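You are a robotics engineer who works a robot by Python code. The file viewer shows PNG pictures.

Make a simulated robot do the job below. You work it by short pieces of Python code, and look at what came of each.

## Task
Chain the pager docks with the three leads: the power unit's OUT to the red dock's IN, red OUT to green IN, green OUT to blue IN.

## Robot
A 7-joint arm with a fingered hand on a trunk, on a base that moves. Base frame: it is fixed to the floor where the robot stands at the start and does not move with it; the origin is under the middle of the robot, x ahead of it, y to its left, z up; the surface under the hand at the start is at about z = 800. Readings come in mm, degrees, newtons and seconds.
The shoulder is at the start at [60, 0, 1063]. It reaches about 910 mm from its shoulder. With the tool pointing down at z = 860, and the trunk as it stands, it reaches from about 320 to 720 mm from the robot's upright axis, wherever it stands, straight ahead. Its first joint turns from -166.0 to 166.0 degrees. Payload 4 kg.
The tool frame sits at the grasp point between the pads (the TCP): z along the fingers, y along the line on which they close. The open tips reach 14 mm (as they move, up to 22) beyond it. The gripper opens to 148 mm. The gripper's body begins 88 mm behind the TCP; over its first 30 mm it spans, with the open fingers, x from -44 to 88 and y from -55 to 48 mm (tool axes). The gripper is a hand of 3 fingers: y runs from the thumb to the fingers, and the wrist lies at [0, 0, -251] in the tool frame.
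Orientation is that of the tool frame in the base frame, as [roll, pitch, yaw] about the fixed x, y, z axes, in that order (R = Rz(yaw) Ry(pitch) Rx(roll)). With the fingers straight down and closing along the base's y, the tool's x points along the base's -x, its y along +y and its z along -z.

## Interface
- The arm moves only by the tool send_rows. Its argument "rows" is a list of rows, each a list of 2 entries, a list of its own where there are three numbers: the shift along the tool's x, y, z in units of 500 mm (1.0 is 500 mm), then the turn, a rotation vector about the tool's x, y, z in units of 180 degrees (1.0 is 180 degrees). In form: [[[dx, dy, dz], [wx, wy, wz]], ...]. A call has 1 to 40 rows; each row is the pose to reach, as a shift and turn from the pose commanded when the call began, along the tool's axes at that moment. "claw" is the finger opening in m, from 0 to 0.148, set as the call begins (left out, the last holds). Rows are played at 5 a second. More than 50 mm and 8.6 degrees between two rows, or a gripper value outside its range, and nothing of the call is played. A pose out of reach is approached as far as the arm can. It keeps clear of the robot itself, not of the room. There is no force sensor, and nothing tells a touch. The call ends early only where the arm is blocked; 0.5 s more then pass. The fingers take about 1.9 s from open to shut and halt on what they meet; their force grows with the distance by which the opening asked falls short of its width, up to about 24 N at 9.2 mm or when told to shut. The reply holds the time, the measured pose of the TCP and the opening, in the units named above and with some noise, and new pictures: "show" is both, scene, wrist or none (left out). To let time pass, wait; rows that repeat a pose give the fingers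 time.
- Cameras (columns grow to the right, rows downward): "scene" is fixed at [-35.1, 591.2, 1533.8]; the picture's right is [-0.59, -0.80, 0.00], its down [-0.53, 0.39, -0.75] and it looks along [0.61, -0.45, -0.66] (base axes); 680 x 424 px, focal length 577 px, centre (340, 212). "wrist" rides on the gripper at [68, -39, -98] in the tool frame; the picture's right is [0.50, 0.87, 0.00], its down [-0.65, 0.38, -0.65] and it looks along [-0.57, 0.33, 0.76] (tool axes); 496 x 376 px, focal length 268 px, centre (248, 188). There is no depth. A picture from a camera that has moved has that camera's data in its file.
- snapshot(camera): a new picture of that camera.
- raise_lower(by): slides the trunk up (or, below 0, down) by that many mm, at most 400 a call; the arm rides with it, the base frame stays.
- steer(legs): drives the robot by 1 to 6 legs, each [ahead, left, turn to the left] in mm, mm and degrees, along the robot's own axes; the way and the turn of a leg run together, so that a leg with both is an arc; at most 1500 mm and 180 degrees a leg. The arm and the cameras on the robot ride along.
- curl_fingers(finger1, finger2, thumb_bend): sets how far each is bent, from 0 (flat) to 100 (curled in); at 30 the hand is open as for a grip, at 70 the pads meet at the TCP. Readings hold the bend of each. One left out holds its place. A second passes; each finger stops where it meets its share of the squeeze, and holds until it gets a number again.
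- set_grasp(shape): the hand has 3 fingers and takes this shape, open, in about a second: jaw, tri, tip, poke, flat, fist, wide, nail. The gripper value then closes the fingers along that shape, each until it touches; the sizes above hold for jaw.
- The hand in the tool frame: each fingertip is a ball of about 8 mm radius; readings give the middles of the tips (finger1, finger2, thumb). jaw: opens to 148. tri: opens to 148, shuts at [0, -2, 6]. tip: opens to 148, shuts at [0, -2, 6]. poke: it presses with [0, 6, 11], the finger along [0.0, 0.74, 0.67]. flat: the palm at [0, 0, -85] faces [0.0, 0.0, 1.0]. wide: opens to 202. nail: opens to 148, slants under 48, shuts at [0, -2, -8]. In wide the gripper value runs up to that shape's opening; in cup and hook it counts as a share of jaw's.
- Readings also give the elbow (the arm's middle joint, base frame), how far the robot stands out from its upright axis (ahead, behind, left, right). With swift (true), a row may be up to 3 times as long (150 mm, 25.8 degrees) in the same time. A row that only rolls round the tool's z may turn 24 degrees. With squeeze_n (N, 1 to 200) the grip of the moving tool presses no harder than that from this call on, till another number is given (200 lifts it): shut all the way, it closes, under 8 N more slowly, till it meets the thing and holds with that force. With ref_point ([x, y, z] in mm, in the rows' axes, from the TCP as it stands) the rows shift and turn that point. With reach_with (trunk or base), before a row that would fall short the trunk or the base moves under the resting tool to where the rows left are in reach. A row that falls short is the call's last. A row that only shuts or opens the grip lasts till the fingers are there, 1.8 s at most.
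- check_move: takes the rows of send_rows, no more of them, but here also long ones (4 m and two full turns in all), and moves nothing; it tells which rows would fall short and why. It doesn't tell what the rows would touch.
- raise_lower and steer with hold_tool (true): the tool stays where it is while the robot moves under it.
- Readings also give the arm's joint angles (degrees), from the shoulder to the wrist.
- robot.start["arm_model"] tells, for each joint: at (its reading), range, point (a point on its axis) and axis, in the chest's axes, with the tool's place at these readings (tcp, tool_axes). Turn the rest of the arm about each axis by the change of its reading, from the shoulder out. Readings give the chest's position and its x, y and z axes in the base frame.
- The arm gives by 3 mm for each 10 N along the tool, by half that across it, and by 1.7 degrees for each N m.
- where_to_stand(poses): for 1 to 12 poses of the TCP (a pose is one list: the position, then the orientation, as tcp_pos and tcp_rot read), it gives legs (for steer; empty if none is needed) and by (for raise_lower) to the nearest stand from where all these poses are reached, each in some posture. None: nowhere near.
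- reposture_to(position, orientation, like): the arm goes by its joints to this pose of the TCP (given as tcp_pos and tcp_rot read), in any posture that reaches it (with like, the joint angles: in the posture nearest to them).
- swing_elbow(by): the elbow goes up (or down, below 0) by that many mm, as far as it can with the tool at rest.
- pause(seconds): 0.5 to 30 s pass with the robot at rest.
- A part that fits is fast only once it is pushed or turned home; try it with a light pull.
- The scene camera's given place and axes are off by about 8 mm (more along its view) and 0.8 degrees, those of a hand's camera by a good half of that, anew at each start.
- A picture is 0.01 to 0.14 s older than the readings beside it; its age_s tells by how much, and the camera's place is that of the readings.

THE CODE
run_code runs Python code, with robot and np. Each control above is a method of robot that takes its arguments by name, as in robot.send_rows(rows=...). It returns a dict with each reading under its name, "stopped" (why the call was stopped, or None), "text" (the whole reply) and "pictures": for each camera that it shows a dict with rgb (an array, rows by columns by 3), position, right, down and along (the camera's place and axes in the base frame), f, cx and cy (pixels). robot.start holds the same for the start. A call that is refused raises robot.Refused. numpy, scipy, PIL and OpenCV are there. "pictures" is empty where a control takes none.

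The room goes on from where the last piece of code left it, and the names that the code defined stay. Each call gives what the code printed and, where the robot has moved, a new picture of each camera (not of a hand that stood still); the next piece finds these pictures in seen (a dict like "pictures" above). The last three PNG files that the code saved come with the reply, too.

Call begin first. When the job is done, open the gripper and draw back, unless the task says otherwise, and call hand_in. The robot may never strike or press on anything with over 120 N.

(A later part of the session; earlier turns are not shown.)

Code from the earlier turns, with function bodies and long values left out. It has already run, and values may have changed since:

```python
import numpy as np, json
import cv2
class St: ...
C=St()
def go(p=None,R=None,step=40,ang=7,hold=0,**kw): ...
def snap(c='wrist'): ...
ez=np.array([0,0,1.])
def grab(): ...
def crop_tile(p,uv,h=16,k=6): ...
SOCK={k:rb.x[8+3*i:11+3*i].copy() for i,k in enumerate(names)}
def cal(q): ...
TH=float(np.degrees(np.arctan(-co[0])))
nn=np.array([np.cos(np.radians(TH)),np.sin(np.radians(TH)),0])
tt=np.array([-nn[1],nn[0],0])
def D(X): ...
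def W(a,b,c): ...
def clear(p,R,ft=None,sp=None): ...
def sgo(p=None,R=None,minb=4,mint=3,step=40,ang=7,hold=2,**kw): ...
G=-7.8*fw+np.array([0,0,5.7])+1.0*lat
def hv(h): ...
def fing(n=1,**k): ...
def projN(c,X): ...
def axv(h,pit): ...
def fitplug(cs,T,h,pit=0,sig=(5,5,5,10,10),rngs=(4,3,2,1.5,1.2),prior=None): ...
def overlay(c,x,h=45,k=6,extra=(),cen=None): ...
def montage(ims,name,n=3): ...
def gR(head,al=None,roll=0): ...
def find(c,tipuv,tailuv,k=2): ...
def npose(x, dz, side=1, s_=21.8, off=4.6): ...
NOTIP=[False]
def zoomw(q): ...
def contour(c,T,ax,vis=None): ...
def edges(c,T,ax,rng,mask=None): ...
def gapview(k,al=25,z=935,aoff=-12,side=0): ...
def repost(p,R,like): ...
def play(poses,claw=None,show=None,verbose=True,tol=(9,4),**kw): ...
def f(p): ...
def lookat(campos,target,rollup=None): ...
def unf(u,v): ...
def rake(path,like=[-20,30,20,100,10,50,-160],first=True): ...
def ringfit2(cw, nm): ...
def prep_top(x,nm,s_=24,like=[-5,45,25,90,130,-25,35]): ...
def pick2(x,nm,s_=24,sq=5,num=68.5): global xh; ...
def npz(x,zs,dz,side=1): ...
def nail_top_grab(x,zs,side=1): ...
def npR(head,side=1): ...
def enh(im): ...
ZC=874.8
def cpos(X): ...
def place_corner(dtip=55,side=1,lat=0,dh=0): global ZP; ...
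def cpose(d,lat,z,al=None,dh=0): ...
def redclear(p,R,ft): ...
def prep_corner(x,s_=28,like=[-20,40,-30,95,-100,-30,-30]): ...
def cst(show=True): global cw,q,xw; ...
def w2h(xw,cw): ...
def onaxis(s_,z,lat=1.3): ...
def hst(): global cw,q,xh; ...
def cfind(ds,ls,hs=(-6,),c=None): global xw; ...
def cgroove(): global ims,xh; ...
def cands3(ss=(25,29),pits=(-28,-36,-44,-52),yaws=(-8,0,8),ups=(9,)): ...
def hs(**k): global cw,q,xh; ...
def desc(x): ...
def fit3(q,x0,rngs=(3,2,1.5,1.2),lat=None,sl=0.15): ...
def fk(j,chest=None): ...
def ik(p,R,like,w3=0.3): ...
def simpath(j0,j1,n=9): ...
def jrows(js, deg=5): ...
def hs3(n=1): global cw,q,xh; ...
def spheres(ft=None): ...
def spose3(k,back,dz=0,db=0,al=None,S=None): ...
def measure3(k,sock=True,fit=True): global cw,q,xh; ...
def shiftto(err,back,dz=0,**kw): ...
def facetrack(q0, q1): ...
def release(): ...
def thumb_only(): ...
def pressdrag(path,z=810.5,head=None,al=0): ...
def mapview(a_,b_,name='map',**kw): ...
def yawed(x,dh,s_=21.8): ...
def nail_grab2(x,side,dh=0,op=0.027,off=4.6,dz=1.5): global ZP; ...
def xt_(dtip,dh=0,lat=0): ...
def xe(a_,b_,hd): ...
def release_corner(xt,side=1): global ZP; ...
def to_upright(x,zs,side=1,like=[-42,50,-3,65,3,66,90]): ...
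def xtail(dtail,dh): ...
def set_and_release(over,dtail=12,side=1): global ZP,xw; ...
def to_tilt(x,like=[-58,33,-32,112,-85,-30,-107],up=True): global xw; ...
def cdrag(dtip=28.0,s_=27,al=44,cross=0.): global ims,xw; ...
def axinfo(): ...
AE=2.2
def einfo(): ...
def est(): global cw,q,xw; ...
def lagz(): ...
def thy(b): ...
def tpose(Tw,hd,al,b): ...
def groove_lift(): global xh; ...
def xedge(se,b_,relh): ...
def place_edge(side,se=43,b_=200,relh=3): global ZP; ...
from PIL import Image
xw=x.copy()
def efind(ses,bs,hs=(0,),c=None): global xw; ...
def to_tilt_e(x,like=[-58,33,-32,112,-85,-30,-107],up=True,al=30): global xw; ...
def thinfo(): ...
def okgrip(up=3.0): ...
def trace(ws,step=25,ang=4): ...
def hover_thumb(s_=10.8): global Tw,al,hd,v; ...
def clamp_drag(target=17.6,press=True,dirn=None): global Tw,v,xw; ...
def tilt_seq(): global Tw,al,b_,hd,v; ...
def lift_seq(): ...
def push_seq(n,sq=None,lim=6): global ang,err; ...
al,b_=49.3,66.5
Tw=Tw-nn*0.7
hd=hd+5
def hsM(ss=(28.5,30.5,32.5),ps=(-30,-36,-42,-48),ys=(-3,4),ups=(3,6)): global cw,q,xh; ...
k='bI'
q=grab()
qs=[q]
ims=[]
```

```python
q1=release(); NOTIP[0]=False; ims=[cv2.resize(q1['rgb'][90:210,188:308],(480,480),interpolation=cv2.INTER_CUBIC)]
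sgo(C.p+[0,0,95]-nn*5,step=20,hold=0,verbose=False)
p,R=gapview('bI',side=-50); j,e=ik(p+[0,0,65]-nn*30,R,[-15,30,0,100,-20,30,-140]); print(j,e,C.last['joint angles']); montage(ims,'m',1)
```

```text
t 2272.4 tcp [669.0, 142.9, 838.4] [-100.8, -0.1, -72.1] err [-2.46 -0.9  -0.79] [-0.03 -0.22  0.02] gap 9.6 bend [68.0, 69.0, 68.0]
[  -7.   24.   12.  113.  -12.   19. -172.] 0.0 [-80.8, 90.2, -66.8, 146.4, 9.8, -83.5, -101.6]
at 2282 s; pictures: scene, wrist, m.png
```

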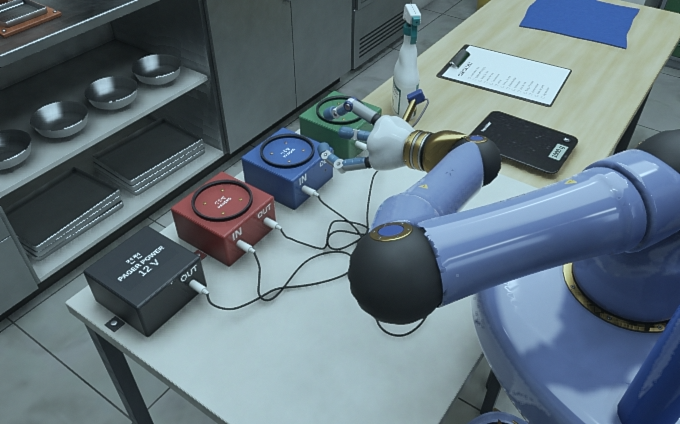

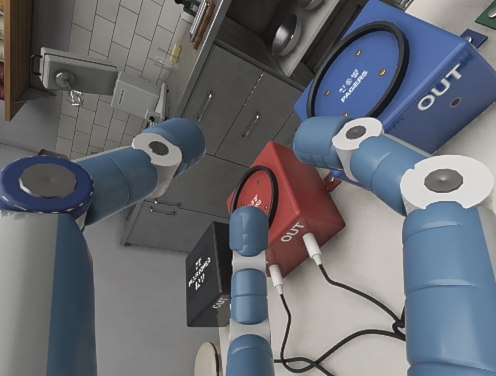

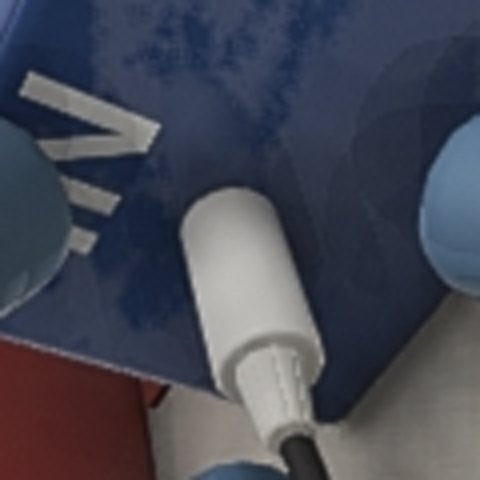

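```python
j,e=ik(p+[0,0,65]-nn*30,R,[10,28,30,110,-35,25,-160]); print(j,e)
repost(p+[0,0,65]-nn*30,R,[float(v) for v in j]); go(claw=0.11,hold=3,verbose=False)
r=sgo(p,R,step=15); q=grab(); c=cal(q)
im=crop_tile(c,np.round(projN(c,SOCK['bI']-nn*15)),50,7); Image.fromarray(im).save('m.png')
```

```text
[   8.   26.   30.  113.  -34.   22. -153.] 0.0
t 2285.9 tcp [644.8, 152.2, 1000.4] [-154.9, 0.1, -71.4] err [-0.63  0.18  0.4 ] [ 0.13 -0.06  0.02] gap 43.5 bend [58.0, 58.0, 58.0]
[9.3, 26.5, 31.3, 113.0, -34.9, 21.9, -152.3] [324.1, -10.7, 1429.0] None
clear (np.float64(39.9), 'f150-box1') (np.float64(106.7), 'f150')
t 2289.4 tcp [673.9, 163.0, 934.1] [-154.9, 0.1, -71.4] err [ 0.04  1.42 -0.9 ] [ 0.13 -0.06  0.02] gap 107.4 bend [41.0, 41.0, 42.0]
at 2290 s; pictures: scene, wrist, m.png
```

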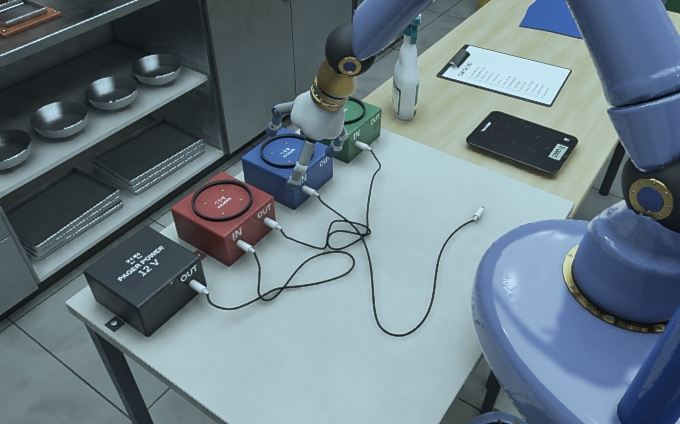

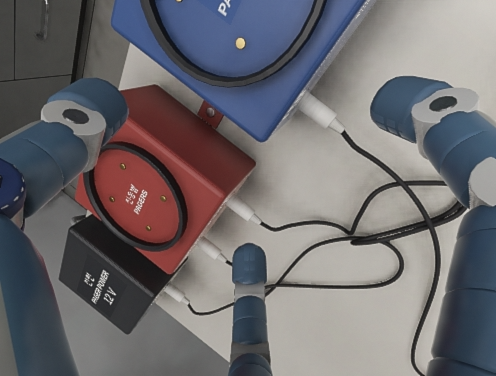

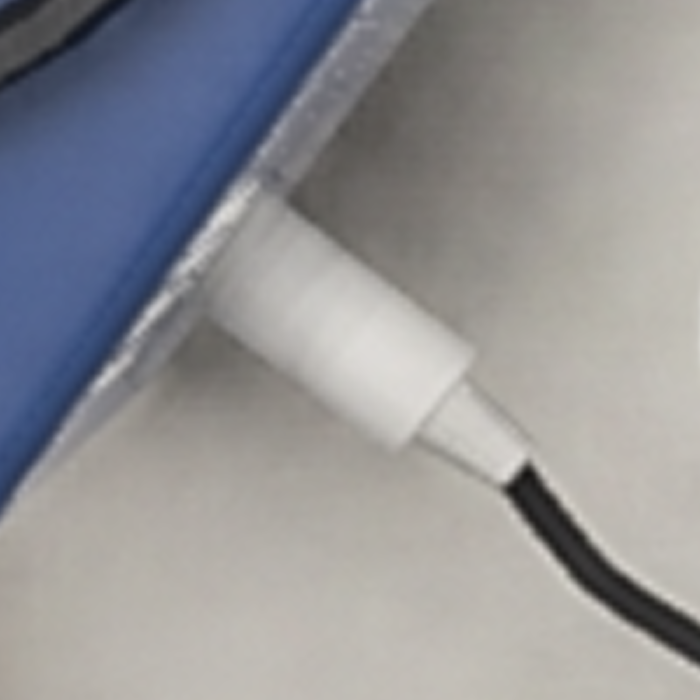

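```python
sgo(W(-110,-90,990),gR(TH,10),step=20,hold=0,verbose=False)
robot.set_grasp(shape='nail'); go(claw=0.027,hold=3,verbose=False,squeeze_n=200)
sgo(W(-220,-140,1000),gR(TH,0),step=30,hold=0,verbose=False)
xA=np.array([*W(-290,-260,806),TH-88,0]); j,e=ik(*npose(xA,180,-1),[13,23,0,125,0,32,-32]); print(j,e,C.last['joint angles'])
repost(*npose(xA,180,-1),[float(v) for v in j]); sgo(*npose(xA,60,-1),step=20,verbose=False)
q=grab(); c=cal(q); Image.fromarray(cv2.resize(q['rgb'],None,fx=2,fy=2,interpolation=cv2.INTER_CUBIC)).save('w.png')
```

```text
[ 16.  12.  -0. 130.  -0.  38. -37.] 0.0 [53.3, 24.8, 65.9, 125.4, -30.9, 47.9, -166.3]
t 2299.5 tcp [466.8, -93.7, 981.2] [180.0, 0.1, 110.4] err [-0.31  0.43  1.2 ] [-0.09 -0.04 -0.18] gap 26.1 bend [68.0, 68.0, 56.0]
[16.0, 12.4, -0.2, 129.7, 0.0, 37.8, -36.6] [249.5, -30.1, 1463.5] None
at 2302 s; pictures: scene, wrist, w.png
```

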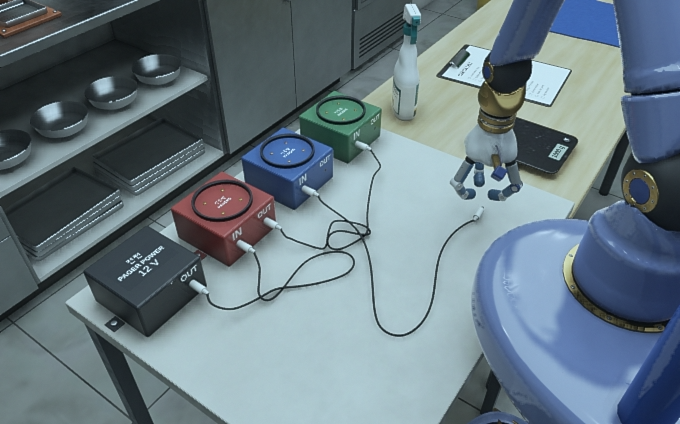

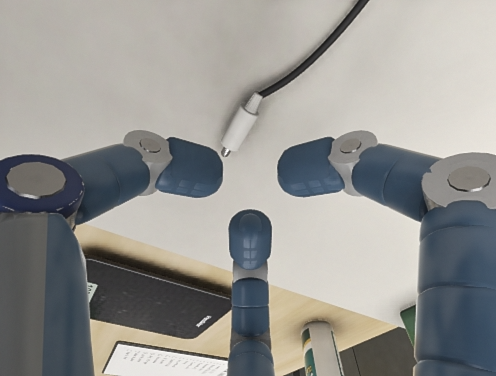

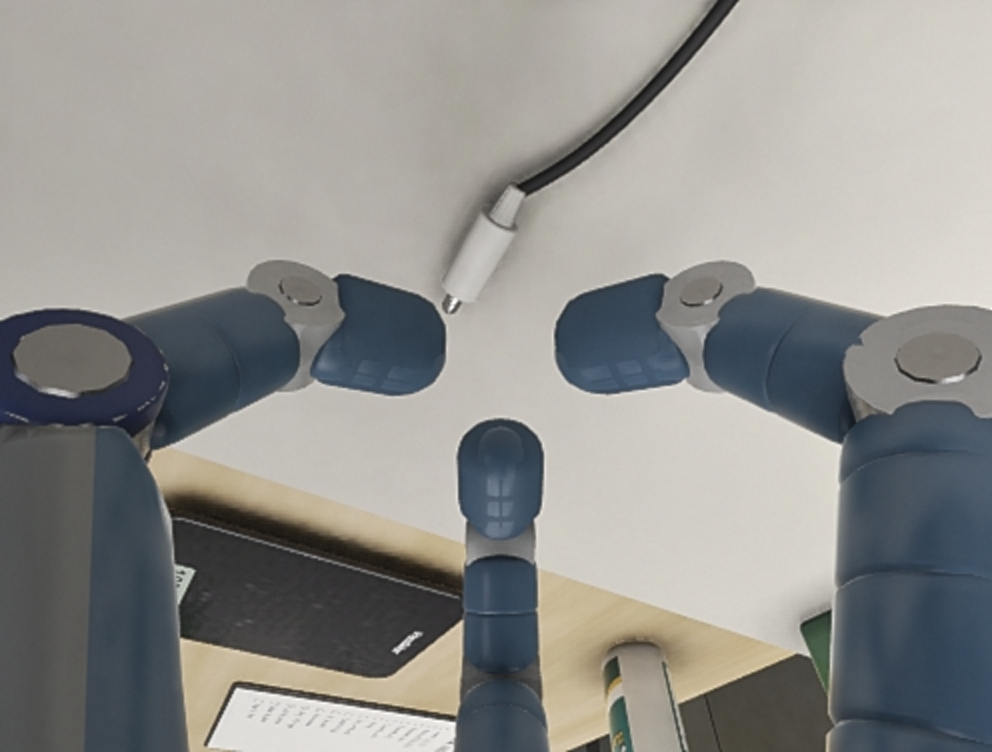

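```python
ZP=806.; x=find(c,(448,312),(517,186),k=2); im0=cv2.resize(overlay(c,x),(360,360))
ims,ok=nail_grab2(x,-1); print(ok); montage([im0]+ims,'m',3)
```

```text
[ 471.82 -118.81  806.    -67.82    0.01] [-289.56 -262.95  806.  ] 0.78
plug [ 472.01 -118.08  806.01  -67.72    0.  ] {'rear': 0.36, 'front': 0.5, 'end': 0.46, 'side': 0.43, 'root': 0.51, 'cone': 0.2, 'tip': 0.24, 'pin': 0.39}
clear (np.float64(238.3), 'palm-box3') (np.float64(-1.5), 'f30')
t 2307.3 tcp [467.8, -96.5, 800.5] [179.9, 0.0, 112.2] err [-0.13  0.03 -1.  ] [ 0.04 -0.09 -0.03] gap 26.1 bend [68.0, 68.0, 56.0]
[[12.8, 7.0, -9.0], [-12.4, 7.1, -8.9], [-0.6, -16.3, -9.4]]
[[12.8, 7.0, -9.0], [-12.4, 7.1, -8.9], [-0.6, -16.3, -9.4]] 15.9
True
at 2311 s; pictures: scene, wrist, m.png
```

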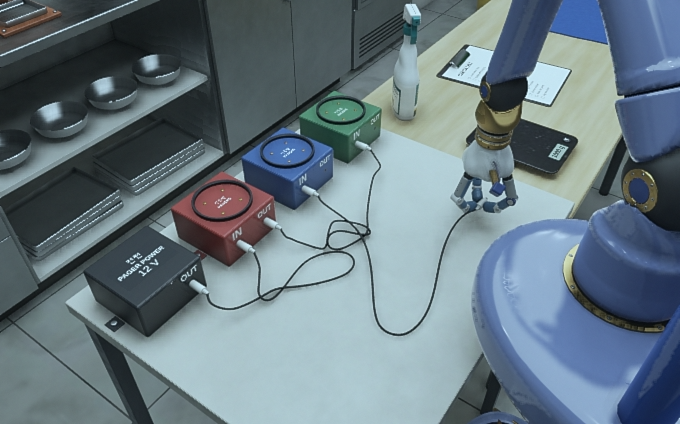

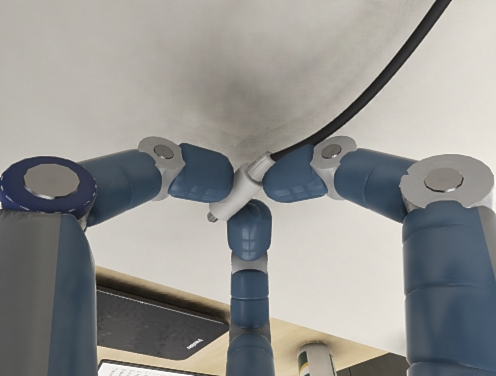

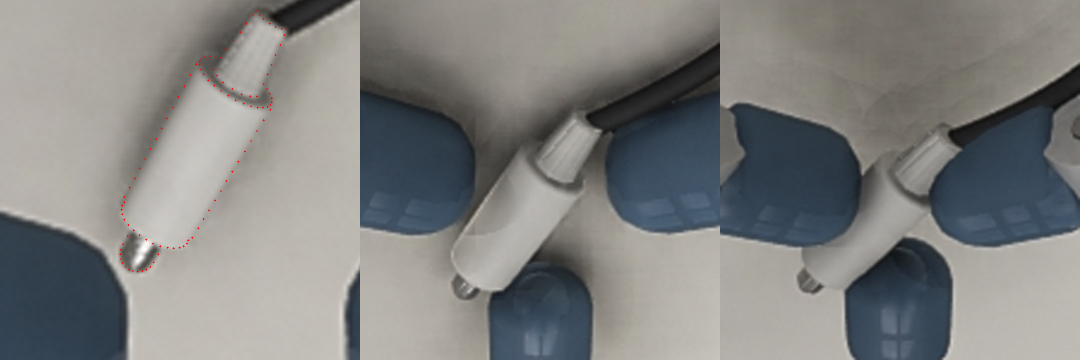

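```python
for a_,b_,z_,h_ in ((-215,-235,868,-74),(-120,-140,908,-54),(-65,-10,928,-30),(-48,120,928,-10)):
    r=sgo(W(a_,b_,z_),npR(TH+h_,-1),step=13,ang=4,hold=0,verbose=False,mint=0); print(r['finger_gap'],r['joint angles'])
    if r['finger_gap']<9: break
```

```text
16.7 [12.2, 35.3, 3.0, 119.5, -4.6, 25.4, -40.3]
15.2 [0.2, 36.1, 8.7, 107.0, -8.7, 37.5, -40.9]
15.2 [-11.5, 40.2, 15.5, 95.5, -13.7, 46.0, -45.5]
15.1 [-23.5, 46.9, 20.1, 83.8, -18.6, 52.3, -49.6]
at 2321 s; pictures: scene, wrist
```

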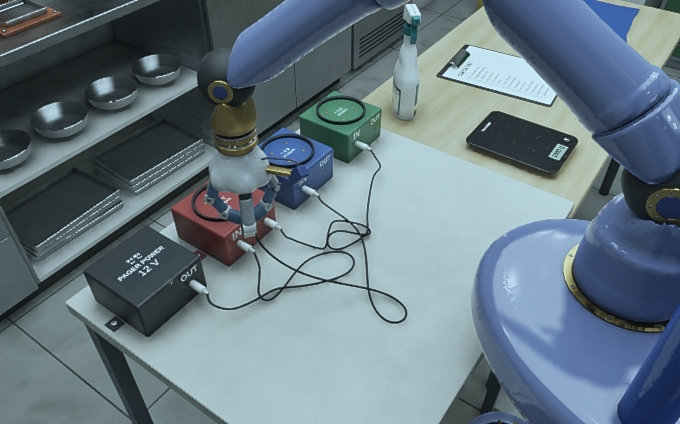

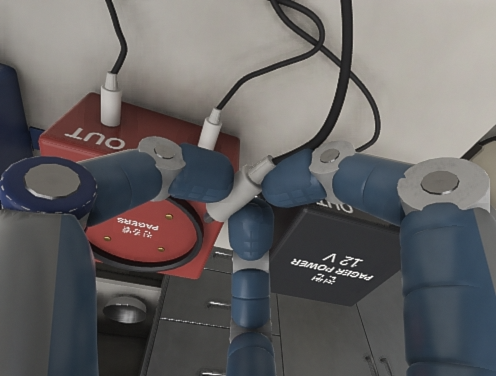

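```python
r=sgo(W(-22,205,918),npR(TH-8,-1),step=10,ang=4,hold=0,verbose=False); print(r['finger_gap'])
r=sgo(*npz(xedge(58,232,-12),ZC,25,-1),step=8,ang=4,hold=2); print(r['joint angles'],r['finger_gap'])
```

```text
15.1
clear (np.float64(21.8), 'f150-box0') (np.float64(96.8), 'f150')
t 2326.0 tcp [625.2, 452.5, 899.4] [-180.0, 0.1, -173.4] err [-0.92  0.48 -0.4 ] [ 0.01 -0.1   0.02] gap 15.1 bend [72.0, 73.0, 59.0]
[-39.1, 77.3, 18.9, 25.8, -18.9, 78.2, -49.1] 15.1
at 2326 s; pictures: scene, wrist
```

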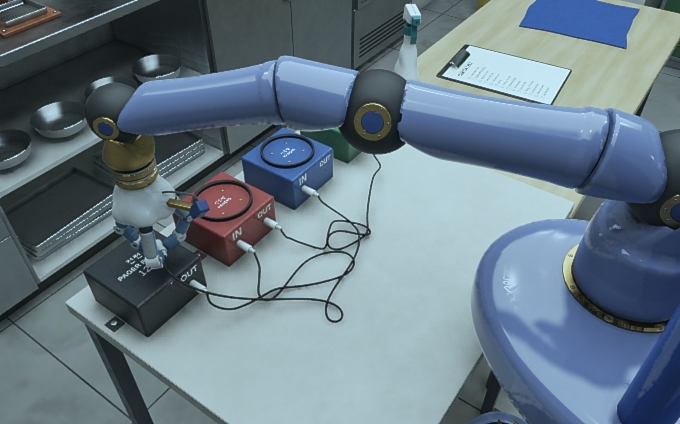

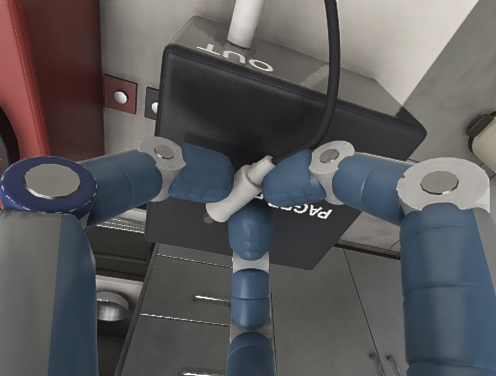

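```python
xt=xedge(47,232,-6); go(*npz(xt,ZC,8,-1),step=5,ang=3,verbose=False); go(*npz(xt,ZC,2,-1),step=3,hold=1,verbose=False); ims=[zoomw(grab())]
go(claw=0.020,squeeze_n=200,hold=4,verbose=False); ims.append(zoomw(grab())); go(claw=0.024,hold=4,verbose=False); ims.append(zoomw(grab()))
montage(ims,'m',4)
```

```text
at 2332 s; pictures: scene, wrist, m.png
```

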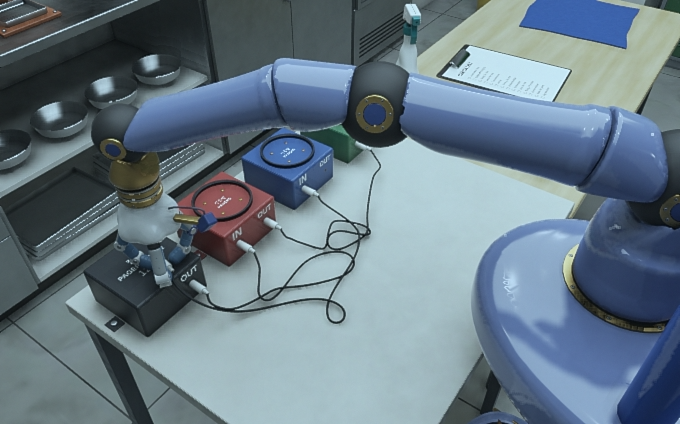

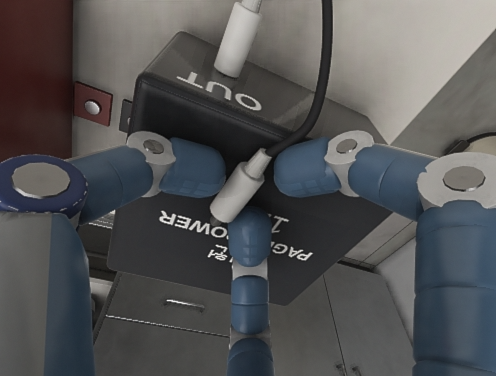

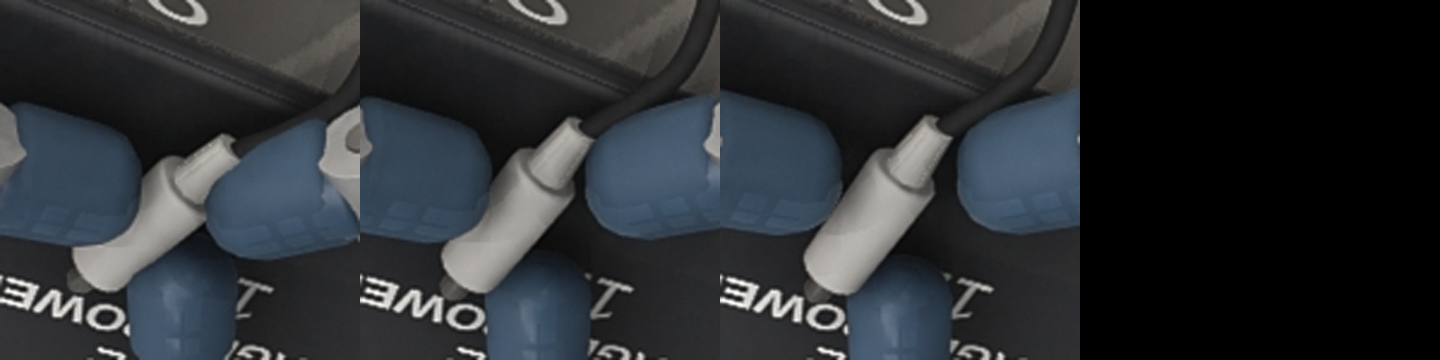

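```python
go(claw=0.029,hold=4,verbose=False); ims=[zoomw(grab())]
c=efind((44,48),(228,232),(-8,0,6)); ims.append(cv2.resize(overlay(c,xw),(360,360)))
go(C.p+[0,0,8],step=3,hold=2,verbose=False); ims.append(zoomw(grab()))
go(C.p+[0,0,14],step=5,hold=1,verbose=False)
e_=einfo(); c=efind((e_[0]-2,e_[0]+1),(227,232,236),(e_[2]-3,e_[2]+6)); ims.append(cv2.resize(overlay(c,xw),(360,360))); montage(ims,'m',4)
```

```text
score 62 [ 50.6 229.3  -6.3]
score 67 [ 49.7 230.2  -4.9]
at 2337 s; pictures: scene, wrist, m.png
```

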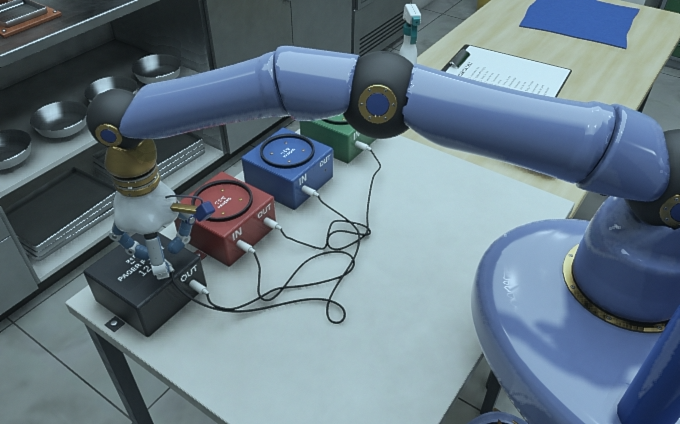

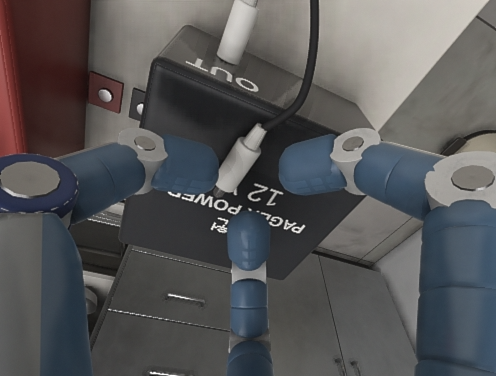

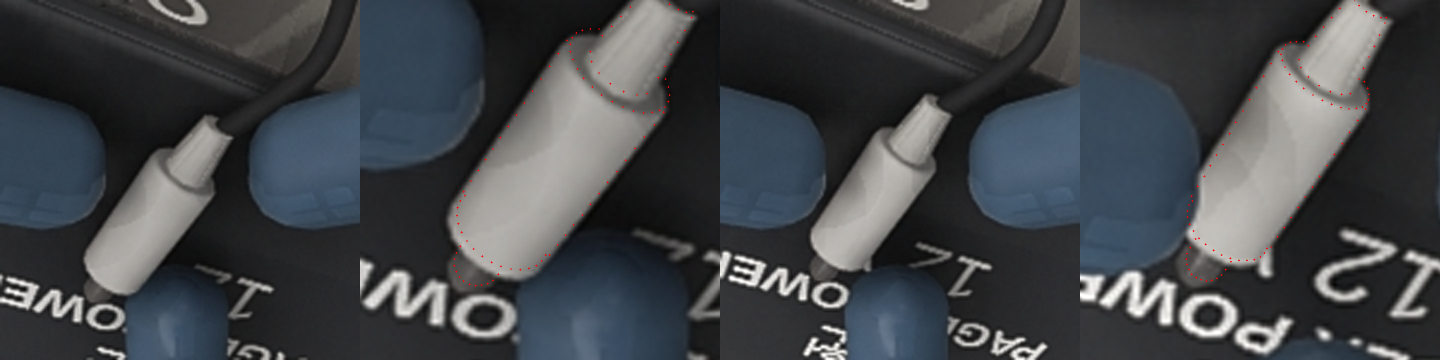

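```python
im1=cv2.resize(to_tilt_e(xw.copy()),(480,480)); c=cal(grab())
y,e=fitplug([c],xw[:3],xw[3],5,sig=(5,5,3,10,10),rngs=(3,2,1.5,1.2)); print(y,D(y[:3]),e)
montage([im1,cv2.resize(overlay(c,y),(480,480))],'m',2)
```

```text
t 2344.5 tcp [567.7, 435.3, 997.3] [-140.4, 0.1, -76.4] err [ 0.15 -0.46 -0.52] [ 0.    0.41 -0.1 ] gap 21.3 bend [64.0, 64.0, 64.0]
[-74.1, 37.9, -24.2, 99.8, -39.6, 19.4, -100.4] [223.4, 220.8, 1385.3] None
fingers [63.0, 63.0, 55.0] [[17.5, 10.9, 5.8], [-17.9, 9.2, 6.5], [0.1, -35.9, 6.1]] 34.3
clear (np.float64(7.3), 'f30-box0') (np.float64(82.3), 'f30')
t 2348.4 tcp [614.5, 453.0, 901.0] [-149.8, -0.1, -76.1] err [-0.28  1.35 -0.82] [-0.05 -0.22  0.2 ] gap 34.3 bend [63.0, 63.0, 55.0]
[-54.8, 52.8, -6.7, 81.7, -31.8, 24.7, -115.4] [316.3, 233.9, 1317.8]
score 85 [ 51.3 228.2  -6.2]
[640.3  455.17 882.43  12.7    1.  ] [ 53.01 227.44 882.43] {np.str_('rear'): 0.22, np.str_('front'): 0.46, np.str_('end'): 0.07, np.str_('side'): 0.39, np.str_('root'): 0.6, np.str_('cone'): 0.8, np.str_('tip'): 0.4, np.str_('pin'): 0.37}
at 2349 s; pictures: scene, wrist, m.png
```

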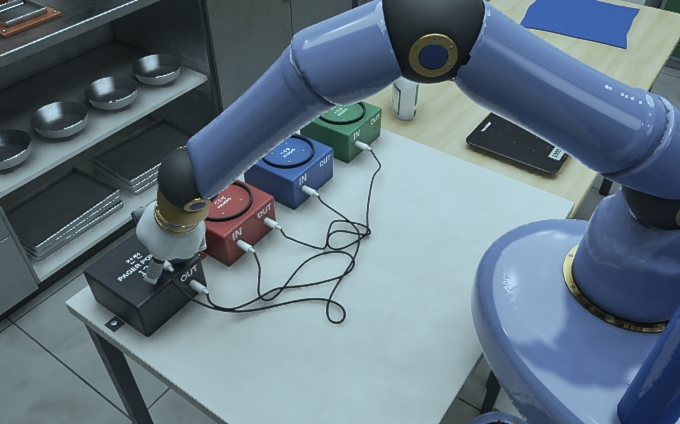

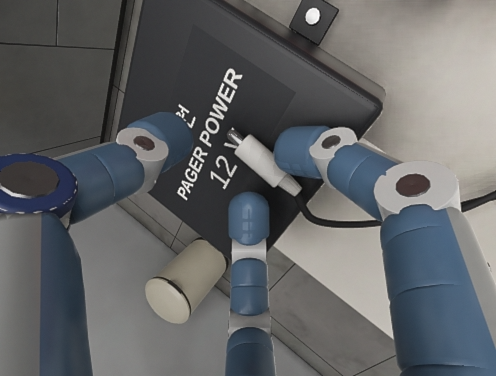

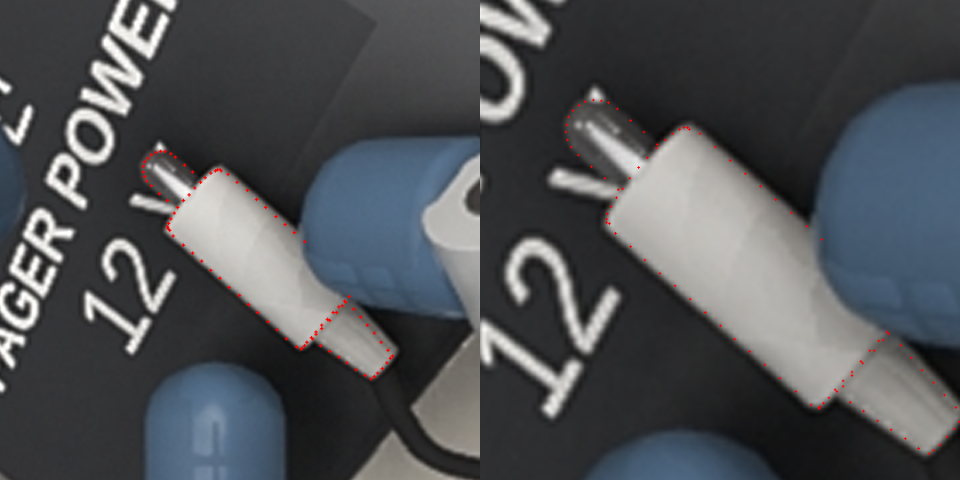

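```python
ims=[]; hover_thumb(11.3); ok=clamp_drag(target=32); print(ok); montage(ims,'m',4)
```

```text
fingers [63.0, 63.0, 55.0] [[17.5, 10.9, 5.8], [-17.9, 9.2, 6.5], [0.1, -35.9, 6.1]] 34.3
fingers [63.0, 63.0, 67.0] [[17.5, 10.9, 5.8], [-17.9, 9.2, 6.5], [0.1, -18.1, 8.2]] 18.9
sc 68 edge at s 51.4 tip b 228.5 head -6.2 | G [ 24.1 234.   18.6] s 27.5 lat 2.6 cmdz 19.3 [[17.5, 10.9, 5.8], [-17.9, 9.2, 6.5], [0.0, -11.0, 5.5]]
sc 76 edge at s 52.0 tip b 229.0 head -5.4 | G [ 23.4 233.5  13.3] s 28.7 lat 1.7 cmdz 13.8 [[17.5, 10.9, 5.8], [-17.9, 9.2, 6.5], [-0.4, -10.1, 5.6]]
   thumb s,lat,z [12.7  2.5 21.3] thumb a-AE 39.4
sc 77 edge at s 50.6 tip b 228.3 head -5.8 | G [ 23.1 231.6  13.1] s 27.4 lat 0.5 cmdz 13.8 [[17.5, 10.9, 5.8], [-17.9, 9.2, 6.5], [-0.4, -10.1, 5.6]]
   thumb s,lat,z [11.4  1.3 21.1] thumb a-AE 39.1
sc 78 edge at s 51.9 tip b 228.9 head -5.0 | G [ 24.5 232.2  11.4] s 27.4 lat 1.0 cmdz 9.1 [[19.2, 8.8, 6.3], [-17.7, 10.1, 6.2], [0.7, -9.1, 5.8]]
   thumb s,lat,z [12.3  0.5 18.8] thumb a-AE 39.6
sc 75 edge at s 47.8 tip b 229.8 head -4.1 | G [ 18.7 231.8  12.2] s 29.1 lat -0.1 cmdz 9.1 [[23.8, 7.0, 6.2], [-18.5, 9.7, 4.9], [0.1, -8.7, 5.7]]
   thumb s,lat,z [14.4 -0.3 19.6] thumb a-AE 33.4
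sc 73 edge at s 41.7 tip b 230.7 head -3.2 | G [ 13.2 232.9  11.3] s 28.5 lat 0.5 cmdz 9.1 [[23.8, 7.0, 6.2], [-18.1, 8.8, 5.4], [0.3, -10.8, 6.8]]
   thumb s,lat,z [11.3 -0.1 18.6] thumb a-AE 30.3
sc 71 edge at s 34.9 tip b 237.0 head 0.7 | G [  5.8 234.1  11. ] s 29.1 lat -2.6 cmdz 9.1 [[24.6, 4.7, 6.2], [-17.4, 8.7, 6.5], [-0.7, -9.1, 5.8]]
   thumb s,lat,z [13.9 -3.2 18.4] thumb a-AE 21.0
STOP
False
at 2367 s; pictures: scene, wrist, m.png
```

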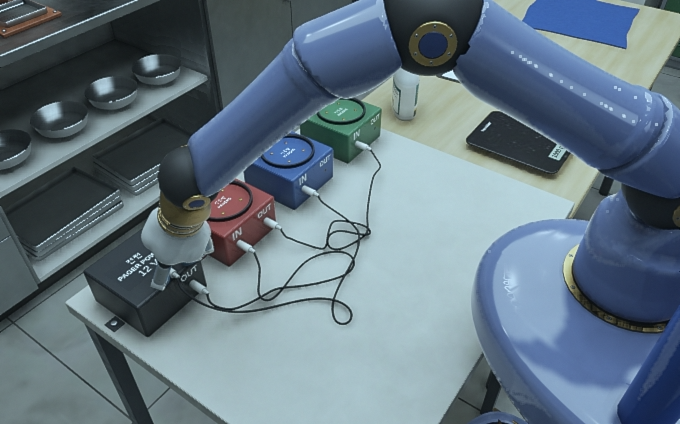

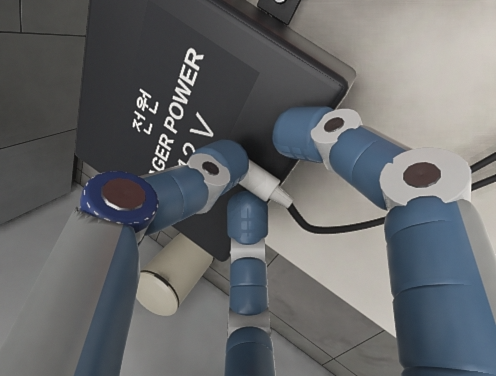

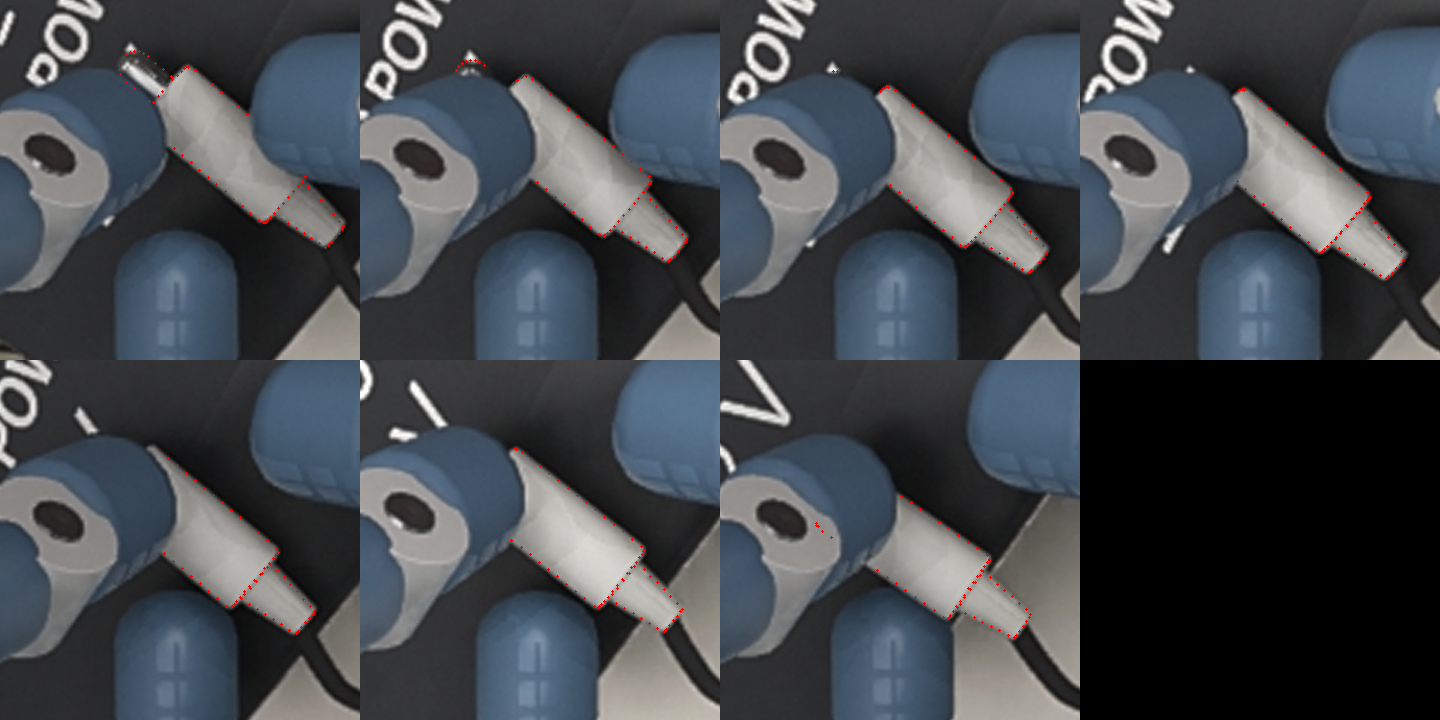

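```python
ims=[]
Tw[2]=ZC+22.5; go(*tpose(Tw,hd,al,69),step=1.2,hold=2,verbose=False); fing(1,finger1=63.5,finger2=63.5); est(); v=thinfo()
Tw[2]=ZC+27; go(*tpose(Tw,hd,al,69),step=1.5,hold=2,verbose=False); est(); v=thinfo()
montage(ims,'m',4)
```

```text
fingers [63.0, 63.0, 69.0] [[18.7, 9.5, 6.0], [-18.8, 10.8, 6.0], [0.6, -9.9, 5.6]] 12.3
sc 62 edge at s 34.7 tip b 241.6 head 6.3 | G [  5.2 235.4  14.8] s 29.8 lat -2.9 cmdz 14.8 [[18.5, 9.7, 5.9], [-18.8, 10.8, 6.0], [0.6, -9.9, 5.6]]
   thumb s,lat,z [14.3 -6.3 22.6] thumb a-AE 20.9
sc 64 edge at s 34.5 tip b 241.4 head 5.7 | G [  4.8 234.3  19.7] s 30.0 lat -4.1 cmdz 19.3 [[18.5, 9.7, 5.9], [-18.8, 10.8, 6.0], [0.6, -9.9, 5.6]]
   thumb s,lat,z [14.5 -7.4 27.5] thumb a-AE 20.6
at 2371 s; pictures: scene, wrist, m.png
```

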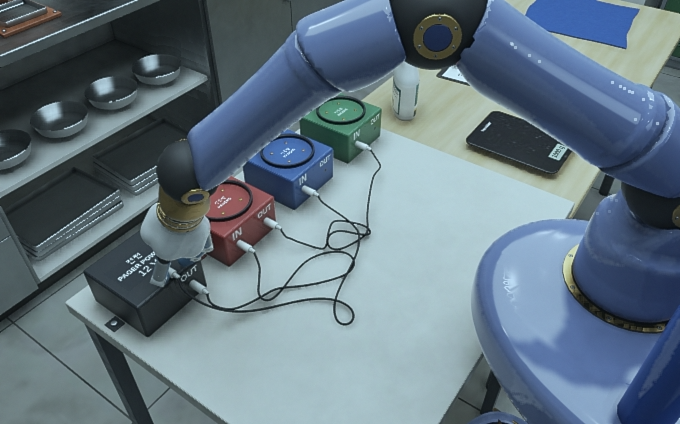

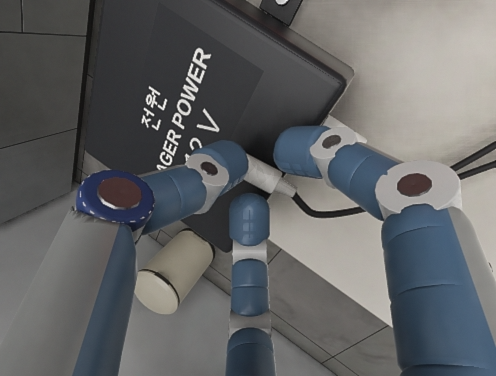

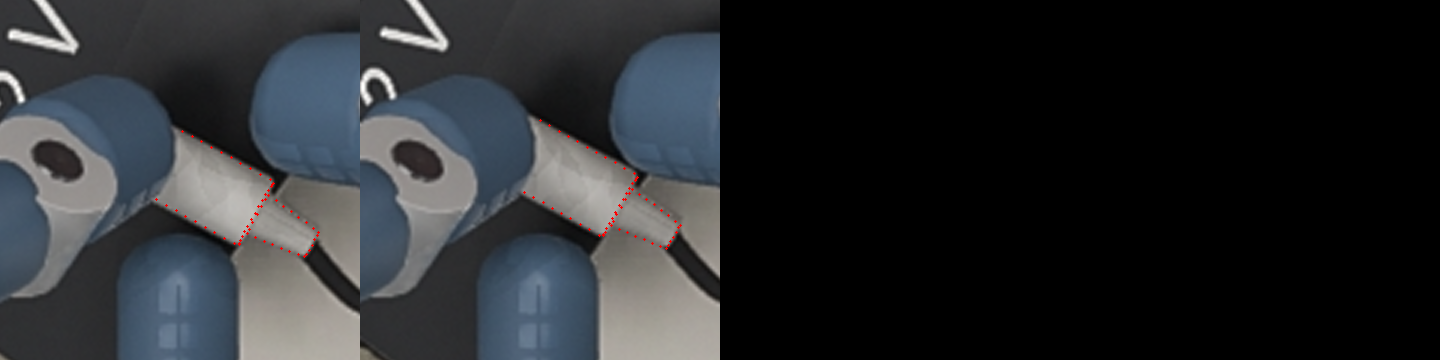

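```python
ims=[]; hd=TH+6.5; al=24
go(*tpose(onaxis(10.5,27,1.0),hd,al,69),step=2,ang=2.5,hold=1,verbose=False); est(); v=thinfo()
Tw=onaxis(10.5,21.5,1.0); go(*tpose(Tw,hd,al,69),step=2,hold=2,verbose=False); est(); v=thinfo()
Tw=Tw+hv(xw[3])*np.clip(v[0]-10.5,-2,2)*.8-hv(xw[3]+90)*np.clip(v[1]-1.4,-2,2)*.8; go(*tpose(Tw,hd,al,69),step=1.2,hold=2,verbose=False); est(); v=thinfo()
Tw=Tw.copy(); Tw[2]=ZC+16.6; go(*tpose(Tw,hd,al,69),step=1.2,hold=2,verbose=False); est(); v=thinfo()
for i in range(2):
    mv=-hv(xw[3])*4.5; Tw=Tw+mv; go(*tpose(Tw,hd,al,69),step=1.5,hold=1,verbose=False); xw[:3]+=mv*.9; est(); v=thinfo()
    if abs(v[1]-1.2)>2: break
montage(ims,'m',3)
```

```text
sc 55 edge at s 34.4 tip b 240.9 head 5.9 | G [  7.7 240.5  20.1] s 26.5 lat 2.3 cmdz 19.9 [[18.5, 9.7, 5.9], [-18.8, 10.8, 6.0], [0.6, -9.9, 5.6]]
   thumb s,lat,z [10.3  1.8 27.4] thumb a-AE 23.8
sc 76 edge at s 36.3 tip b 238.8 head 3.2 | G [  7.9 239.8  13.1] s 28.2 lat 2.6 cmdz 14.4 [[18.5, 9.7, 5.9], [-18.8, 10.8, 6.0], [0.6, -9.9, 5.6]]
   thumb s,lat,z [12.1  2.9 20.4] thumb a-AE 24.1
sc 74 edge at s 35.3 tip b 239.7 head 3.0 | G [  7.8 239.7  13.4] s 27.4 lat 1.5 cmdz 14.4 [[18.5, 9.7, 5.9], [-18.8, 10.8, 6.0], [0.6, -9.9, 5.6]]
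   thumb s,lat,z [11.2  1.8 20.7] thumb a-AE 23.9
sc 71 edge at s 35.8 tip b 239.8 head 3.3 | G [  8.2 239.9  11.3] s 27.5 lat 1.6 cmdz 9.5 [[18.5, 9.7, 5.9], [-18.2, 9.5, 5.8], [0.6, -9.9, 5.6]]
   thumb s,lat,z [11.4  1.9 18.7] thumb a-AE 24.2
sc 74 edge at s 35.8 tip b 239.9 head 5.9 | G [  5.  238.9  11.9] s 30.6 lat 2.2 cmdz 9.5 [[18.5, 9.7, 5.9], [-17.7, 10.5, 6.5], [0.1, -12.6, 7.4]]
   thumb s,lat,z [11.3  2.2 18.8] thumb a-AE 24.2
sc 33 edge at s 31.7 tip b 239.7 head 4.9 | G [  0.3 239.7  11.4] s 31.2 lat 2.7 cmdz 9.5 [[18.5, 9.7, 5.9], [-18.5, 9.5, 5.9], [1.2, -13.9, 7.4]]
   thumb s,lat,z [10.7  2.  18.8] thumb a-AE 20.7
at 2381 s; pictures: scene, wrist, m.png
```

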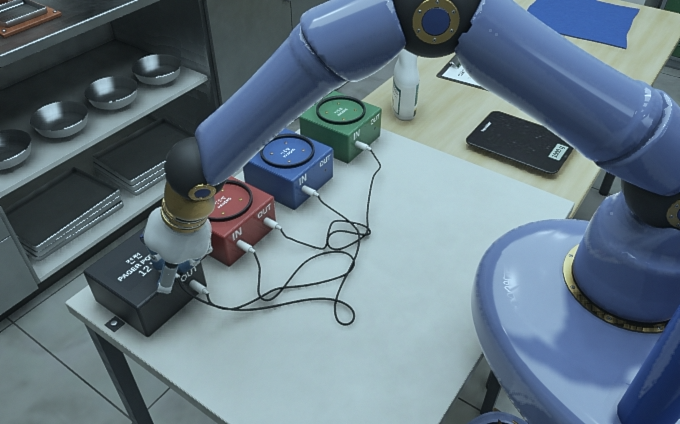

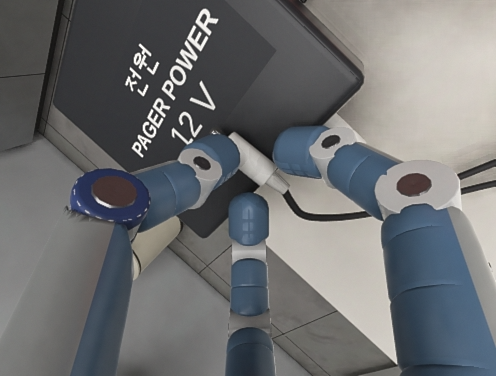

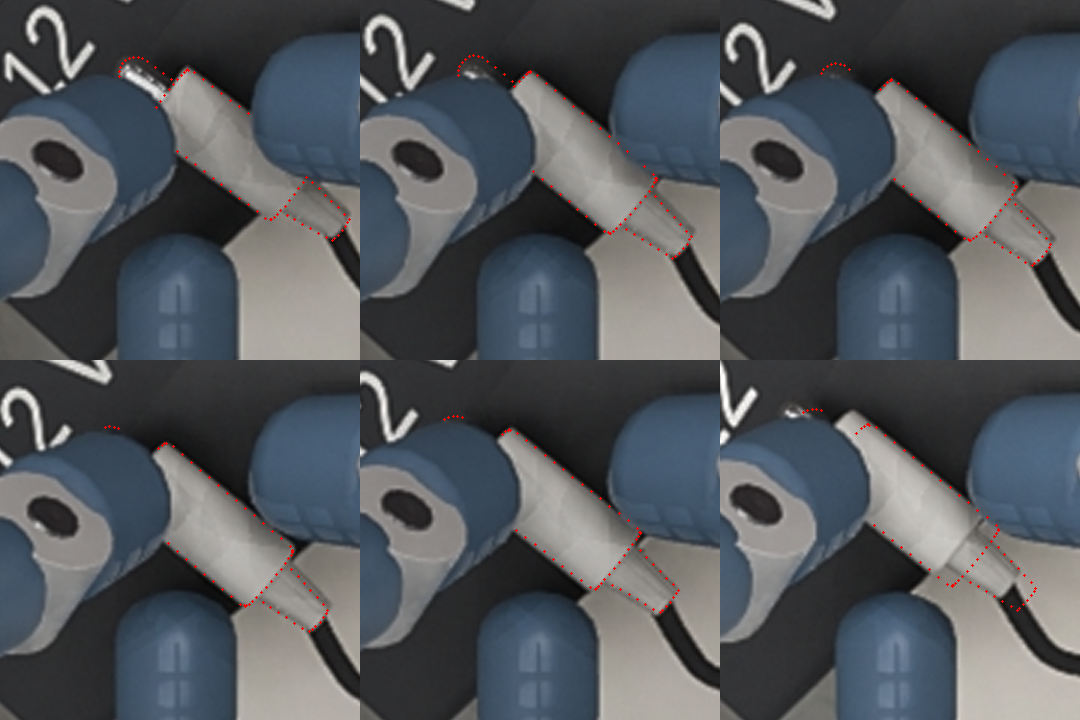

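```python
ims=[]; xw[:3]+=hv(xw[3])*3.5; est(); v=thinfo()
go(hold=0,verbose=False,squeeze_n=7); fing(2,thumb_bend=69); xw[:3]-=hv(xw[3])*1.5; est(); v=thinfo()
montage(ims,'m',3)
```

```text
sc 80 edge at s 35.1 tip b 240.3 head 5.9 | G [  0.3 239.7  11.4] s 34.5 lat 3.0 cmdz 9.5 [[18.5, 9.7, 5.9], [-18.5, 9.5, 5.9], [1.2, -13.9, 7.4]]
   thumb s,lat,z [14.   2.  18.8] thumb a-AE 20.8
fingers [63.0, 63.0, 68.0] [[18.5, 9.7, 5.9], [-18.5, 9.5, 5.9], [-0.2, -10.7, 5.9]] 12.5
sc 24 edge at s 33.2 tip b 236.6 head -2.8 | G [  0.5 240.1  11.4] s 32.8 lat 1.9 cmdz 9.5 [[17.1, 9.6, 4.2], [-18.5, 9.5, 5.9], [0.0, -9.6, 6.3]]
   thumb s,lat,z [16.9  4.5 17.9] thumb a-AE 16.5
at 2384 s; pictures: scene, wrist, m.png
```

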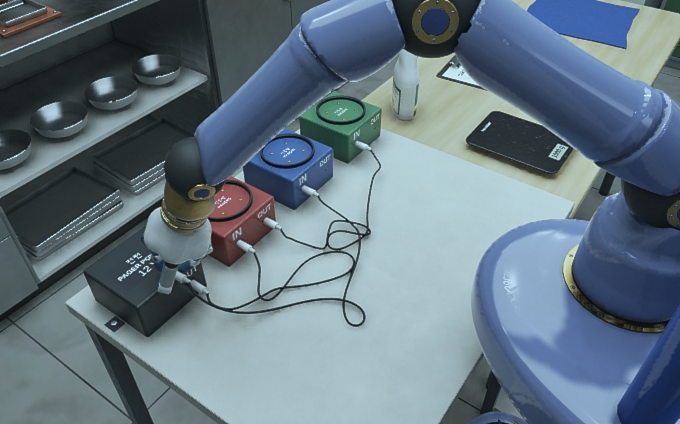

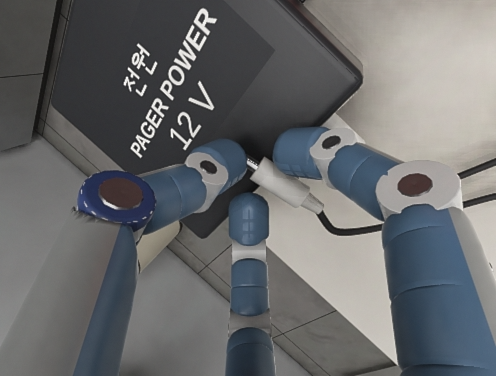

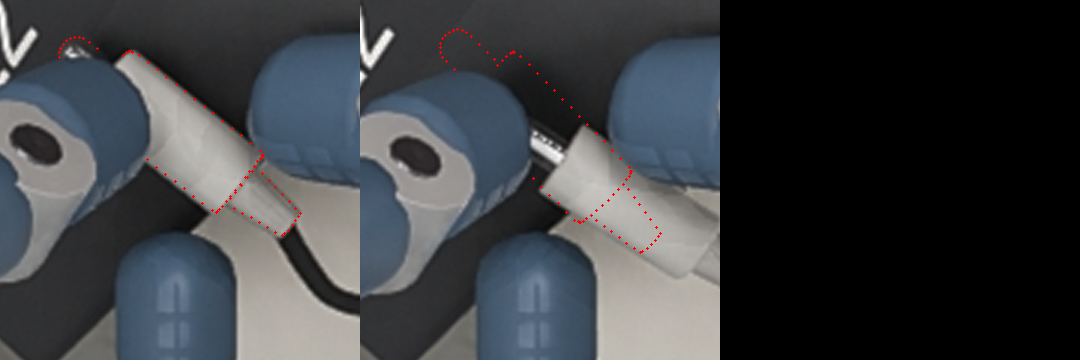

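```python
q=grab(); cw=cal(q); res=[]
for se in (14,17,20):
    for h_ in (5,12):
        for p_ in (0,8):
            x0=xedge(se,238,h_); x0[2]+=se*np.sin(np.radians(p_))
            y,e=fitplug([cw],x0[:3],x0[3],p_,sig=(4,4,1.5,10,8),rngs=(4,3,2,1.5,1.2))
            tgt,n2,w,vis,L=edges(cw,y[:3],axv(*y[3:]),1.2); r_=((projN(cw,contour(cw,y[:3],axv(*y[3:]),vis)[0])-tgt)*n2).sum(1); res.append(((w*np.exp(-r_**2/0.5)*((L=='rear')*2+1)).sum(),y))
res.sort(key=lambda r:-r[0])
for sc,y in res[:5]: print(round(sc),np.round(D(y[:3])-[AE,0,ZC],1),np.round([y[3]-TH,y[4]],1))
y=res[0][1]; Tt=cw['tp']+cw['tR']@np.array(q['r']['fingertips'][2]); print('thumb',D(Tt)-[AE,0,ZC],'G',D(cw['tp']+cw['tR']@G)-[AE,0,ZC])
s_=snap('scene'); u=np.round(projN(s_,y[:3])).astype(int)
montage([overlay(cw,y,h=60,k=6,cen=(275,180)),cv2.resize(s_['rgb'][u[1]-30:u[1]+60,u[0]-30:u[0]+60],(720,720),interpolation=cv2.INTER_CUBIC)],'m',2)
```

```text
84 [ 16.2 240.2   6.2] [9.4 2.9]
84 [ 16.3 240.1   6.3] [9.3 3.1]
83 [ 16.2 240.1   6.2] [9.3 3. ]
82 [ 16.4 239.6   7.2] [8.7 4.2]
81 [ 16.4 239.5   7.4] [8.5 4.4]
thumb [ 16.53 241.89  17.83] G [  0.5  240.11  11.28]
at 2385 s; pictures: scene, wrist, m.png
```

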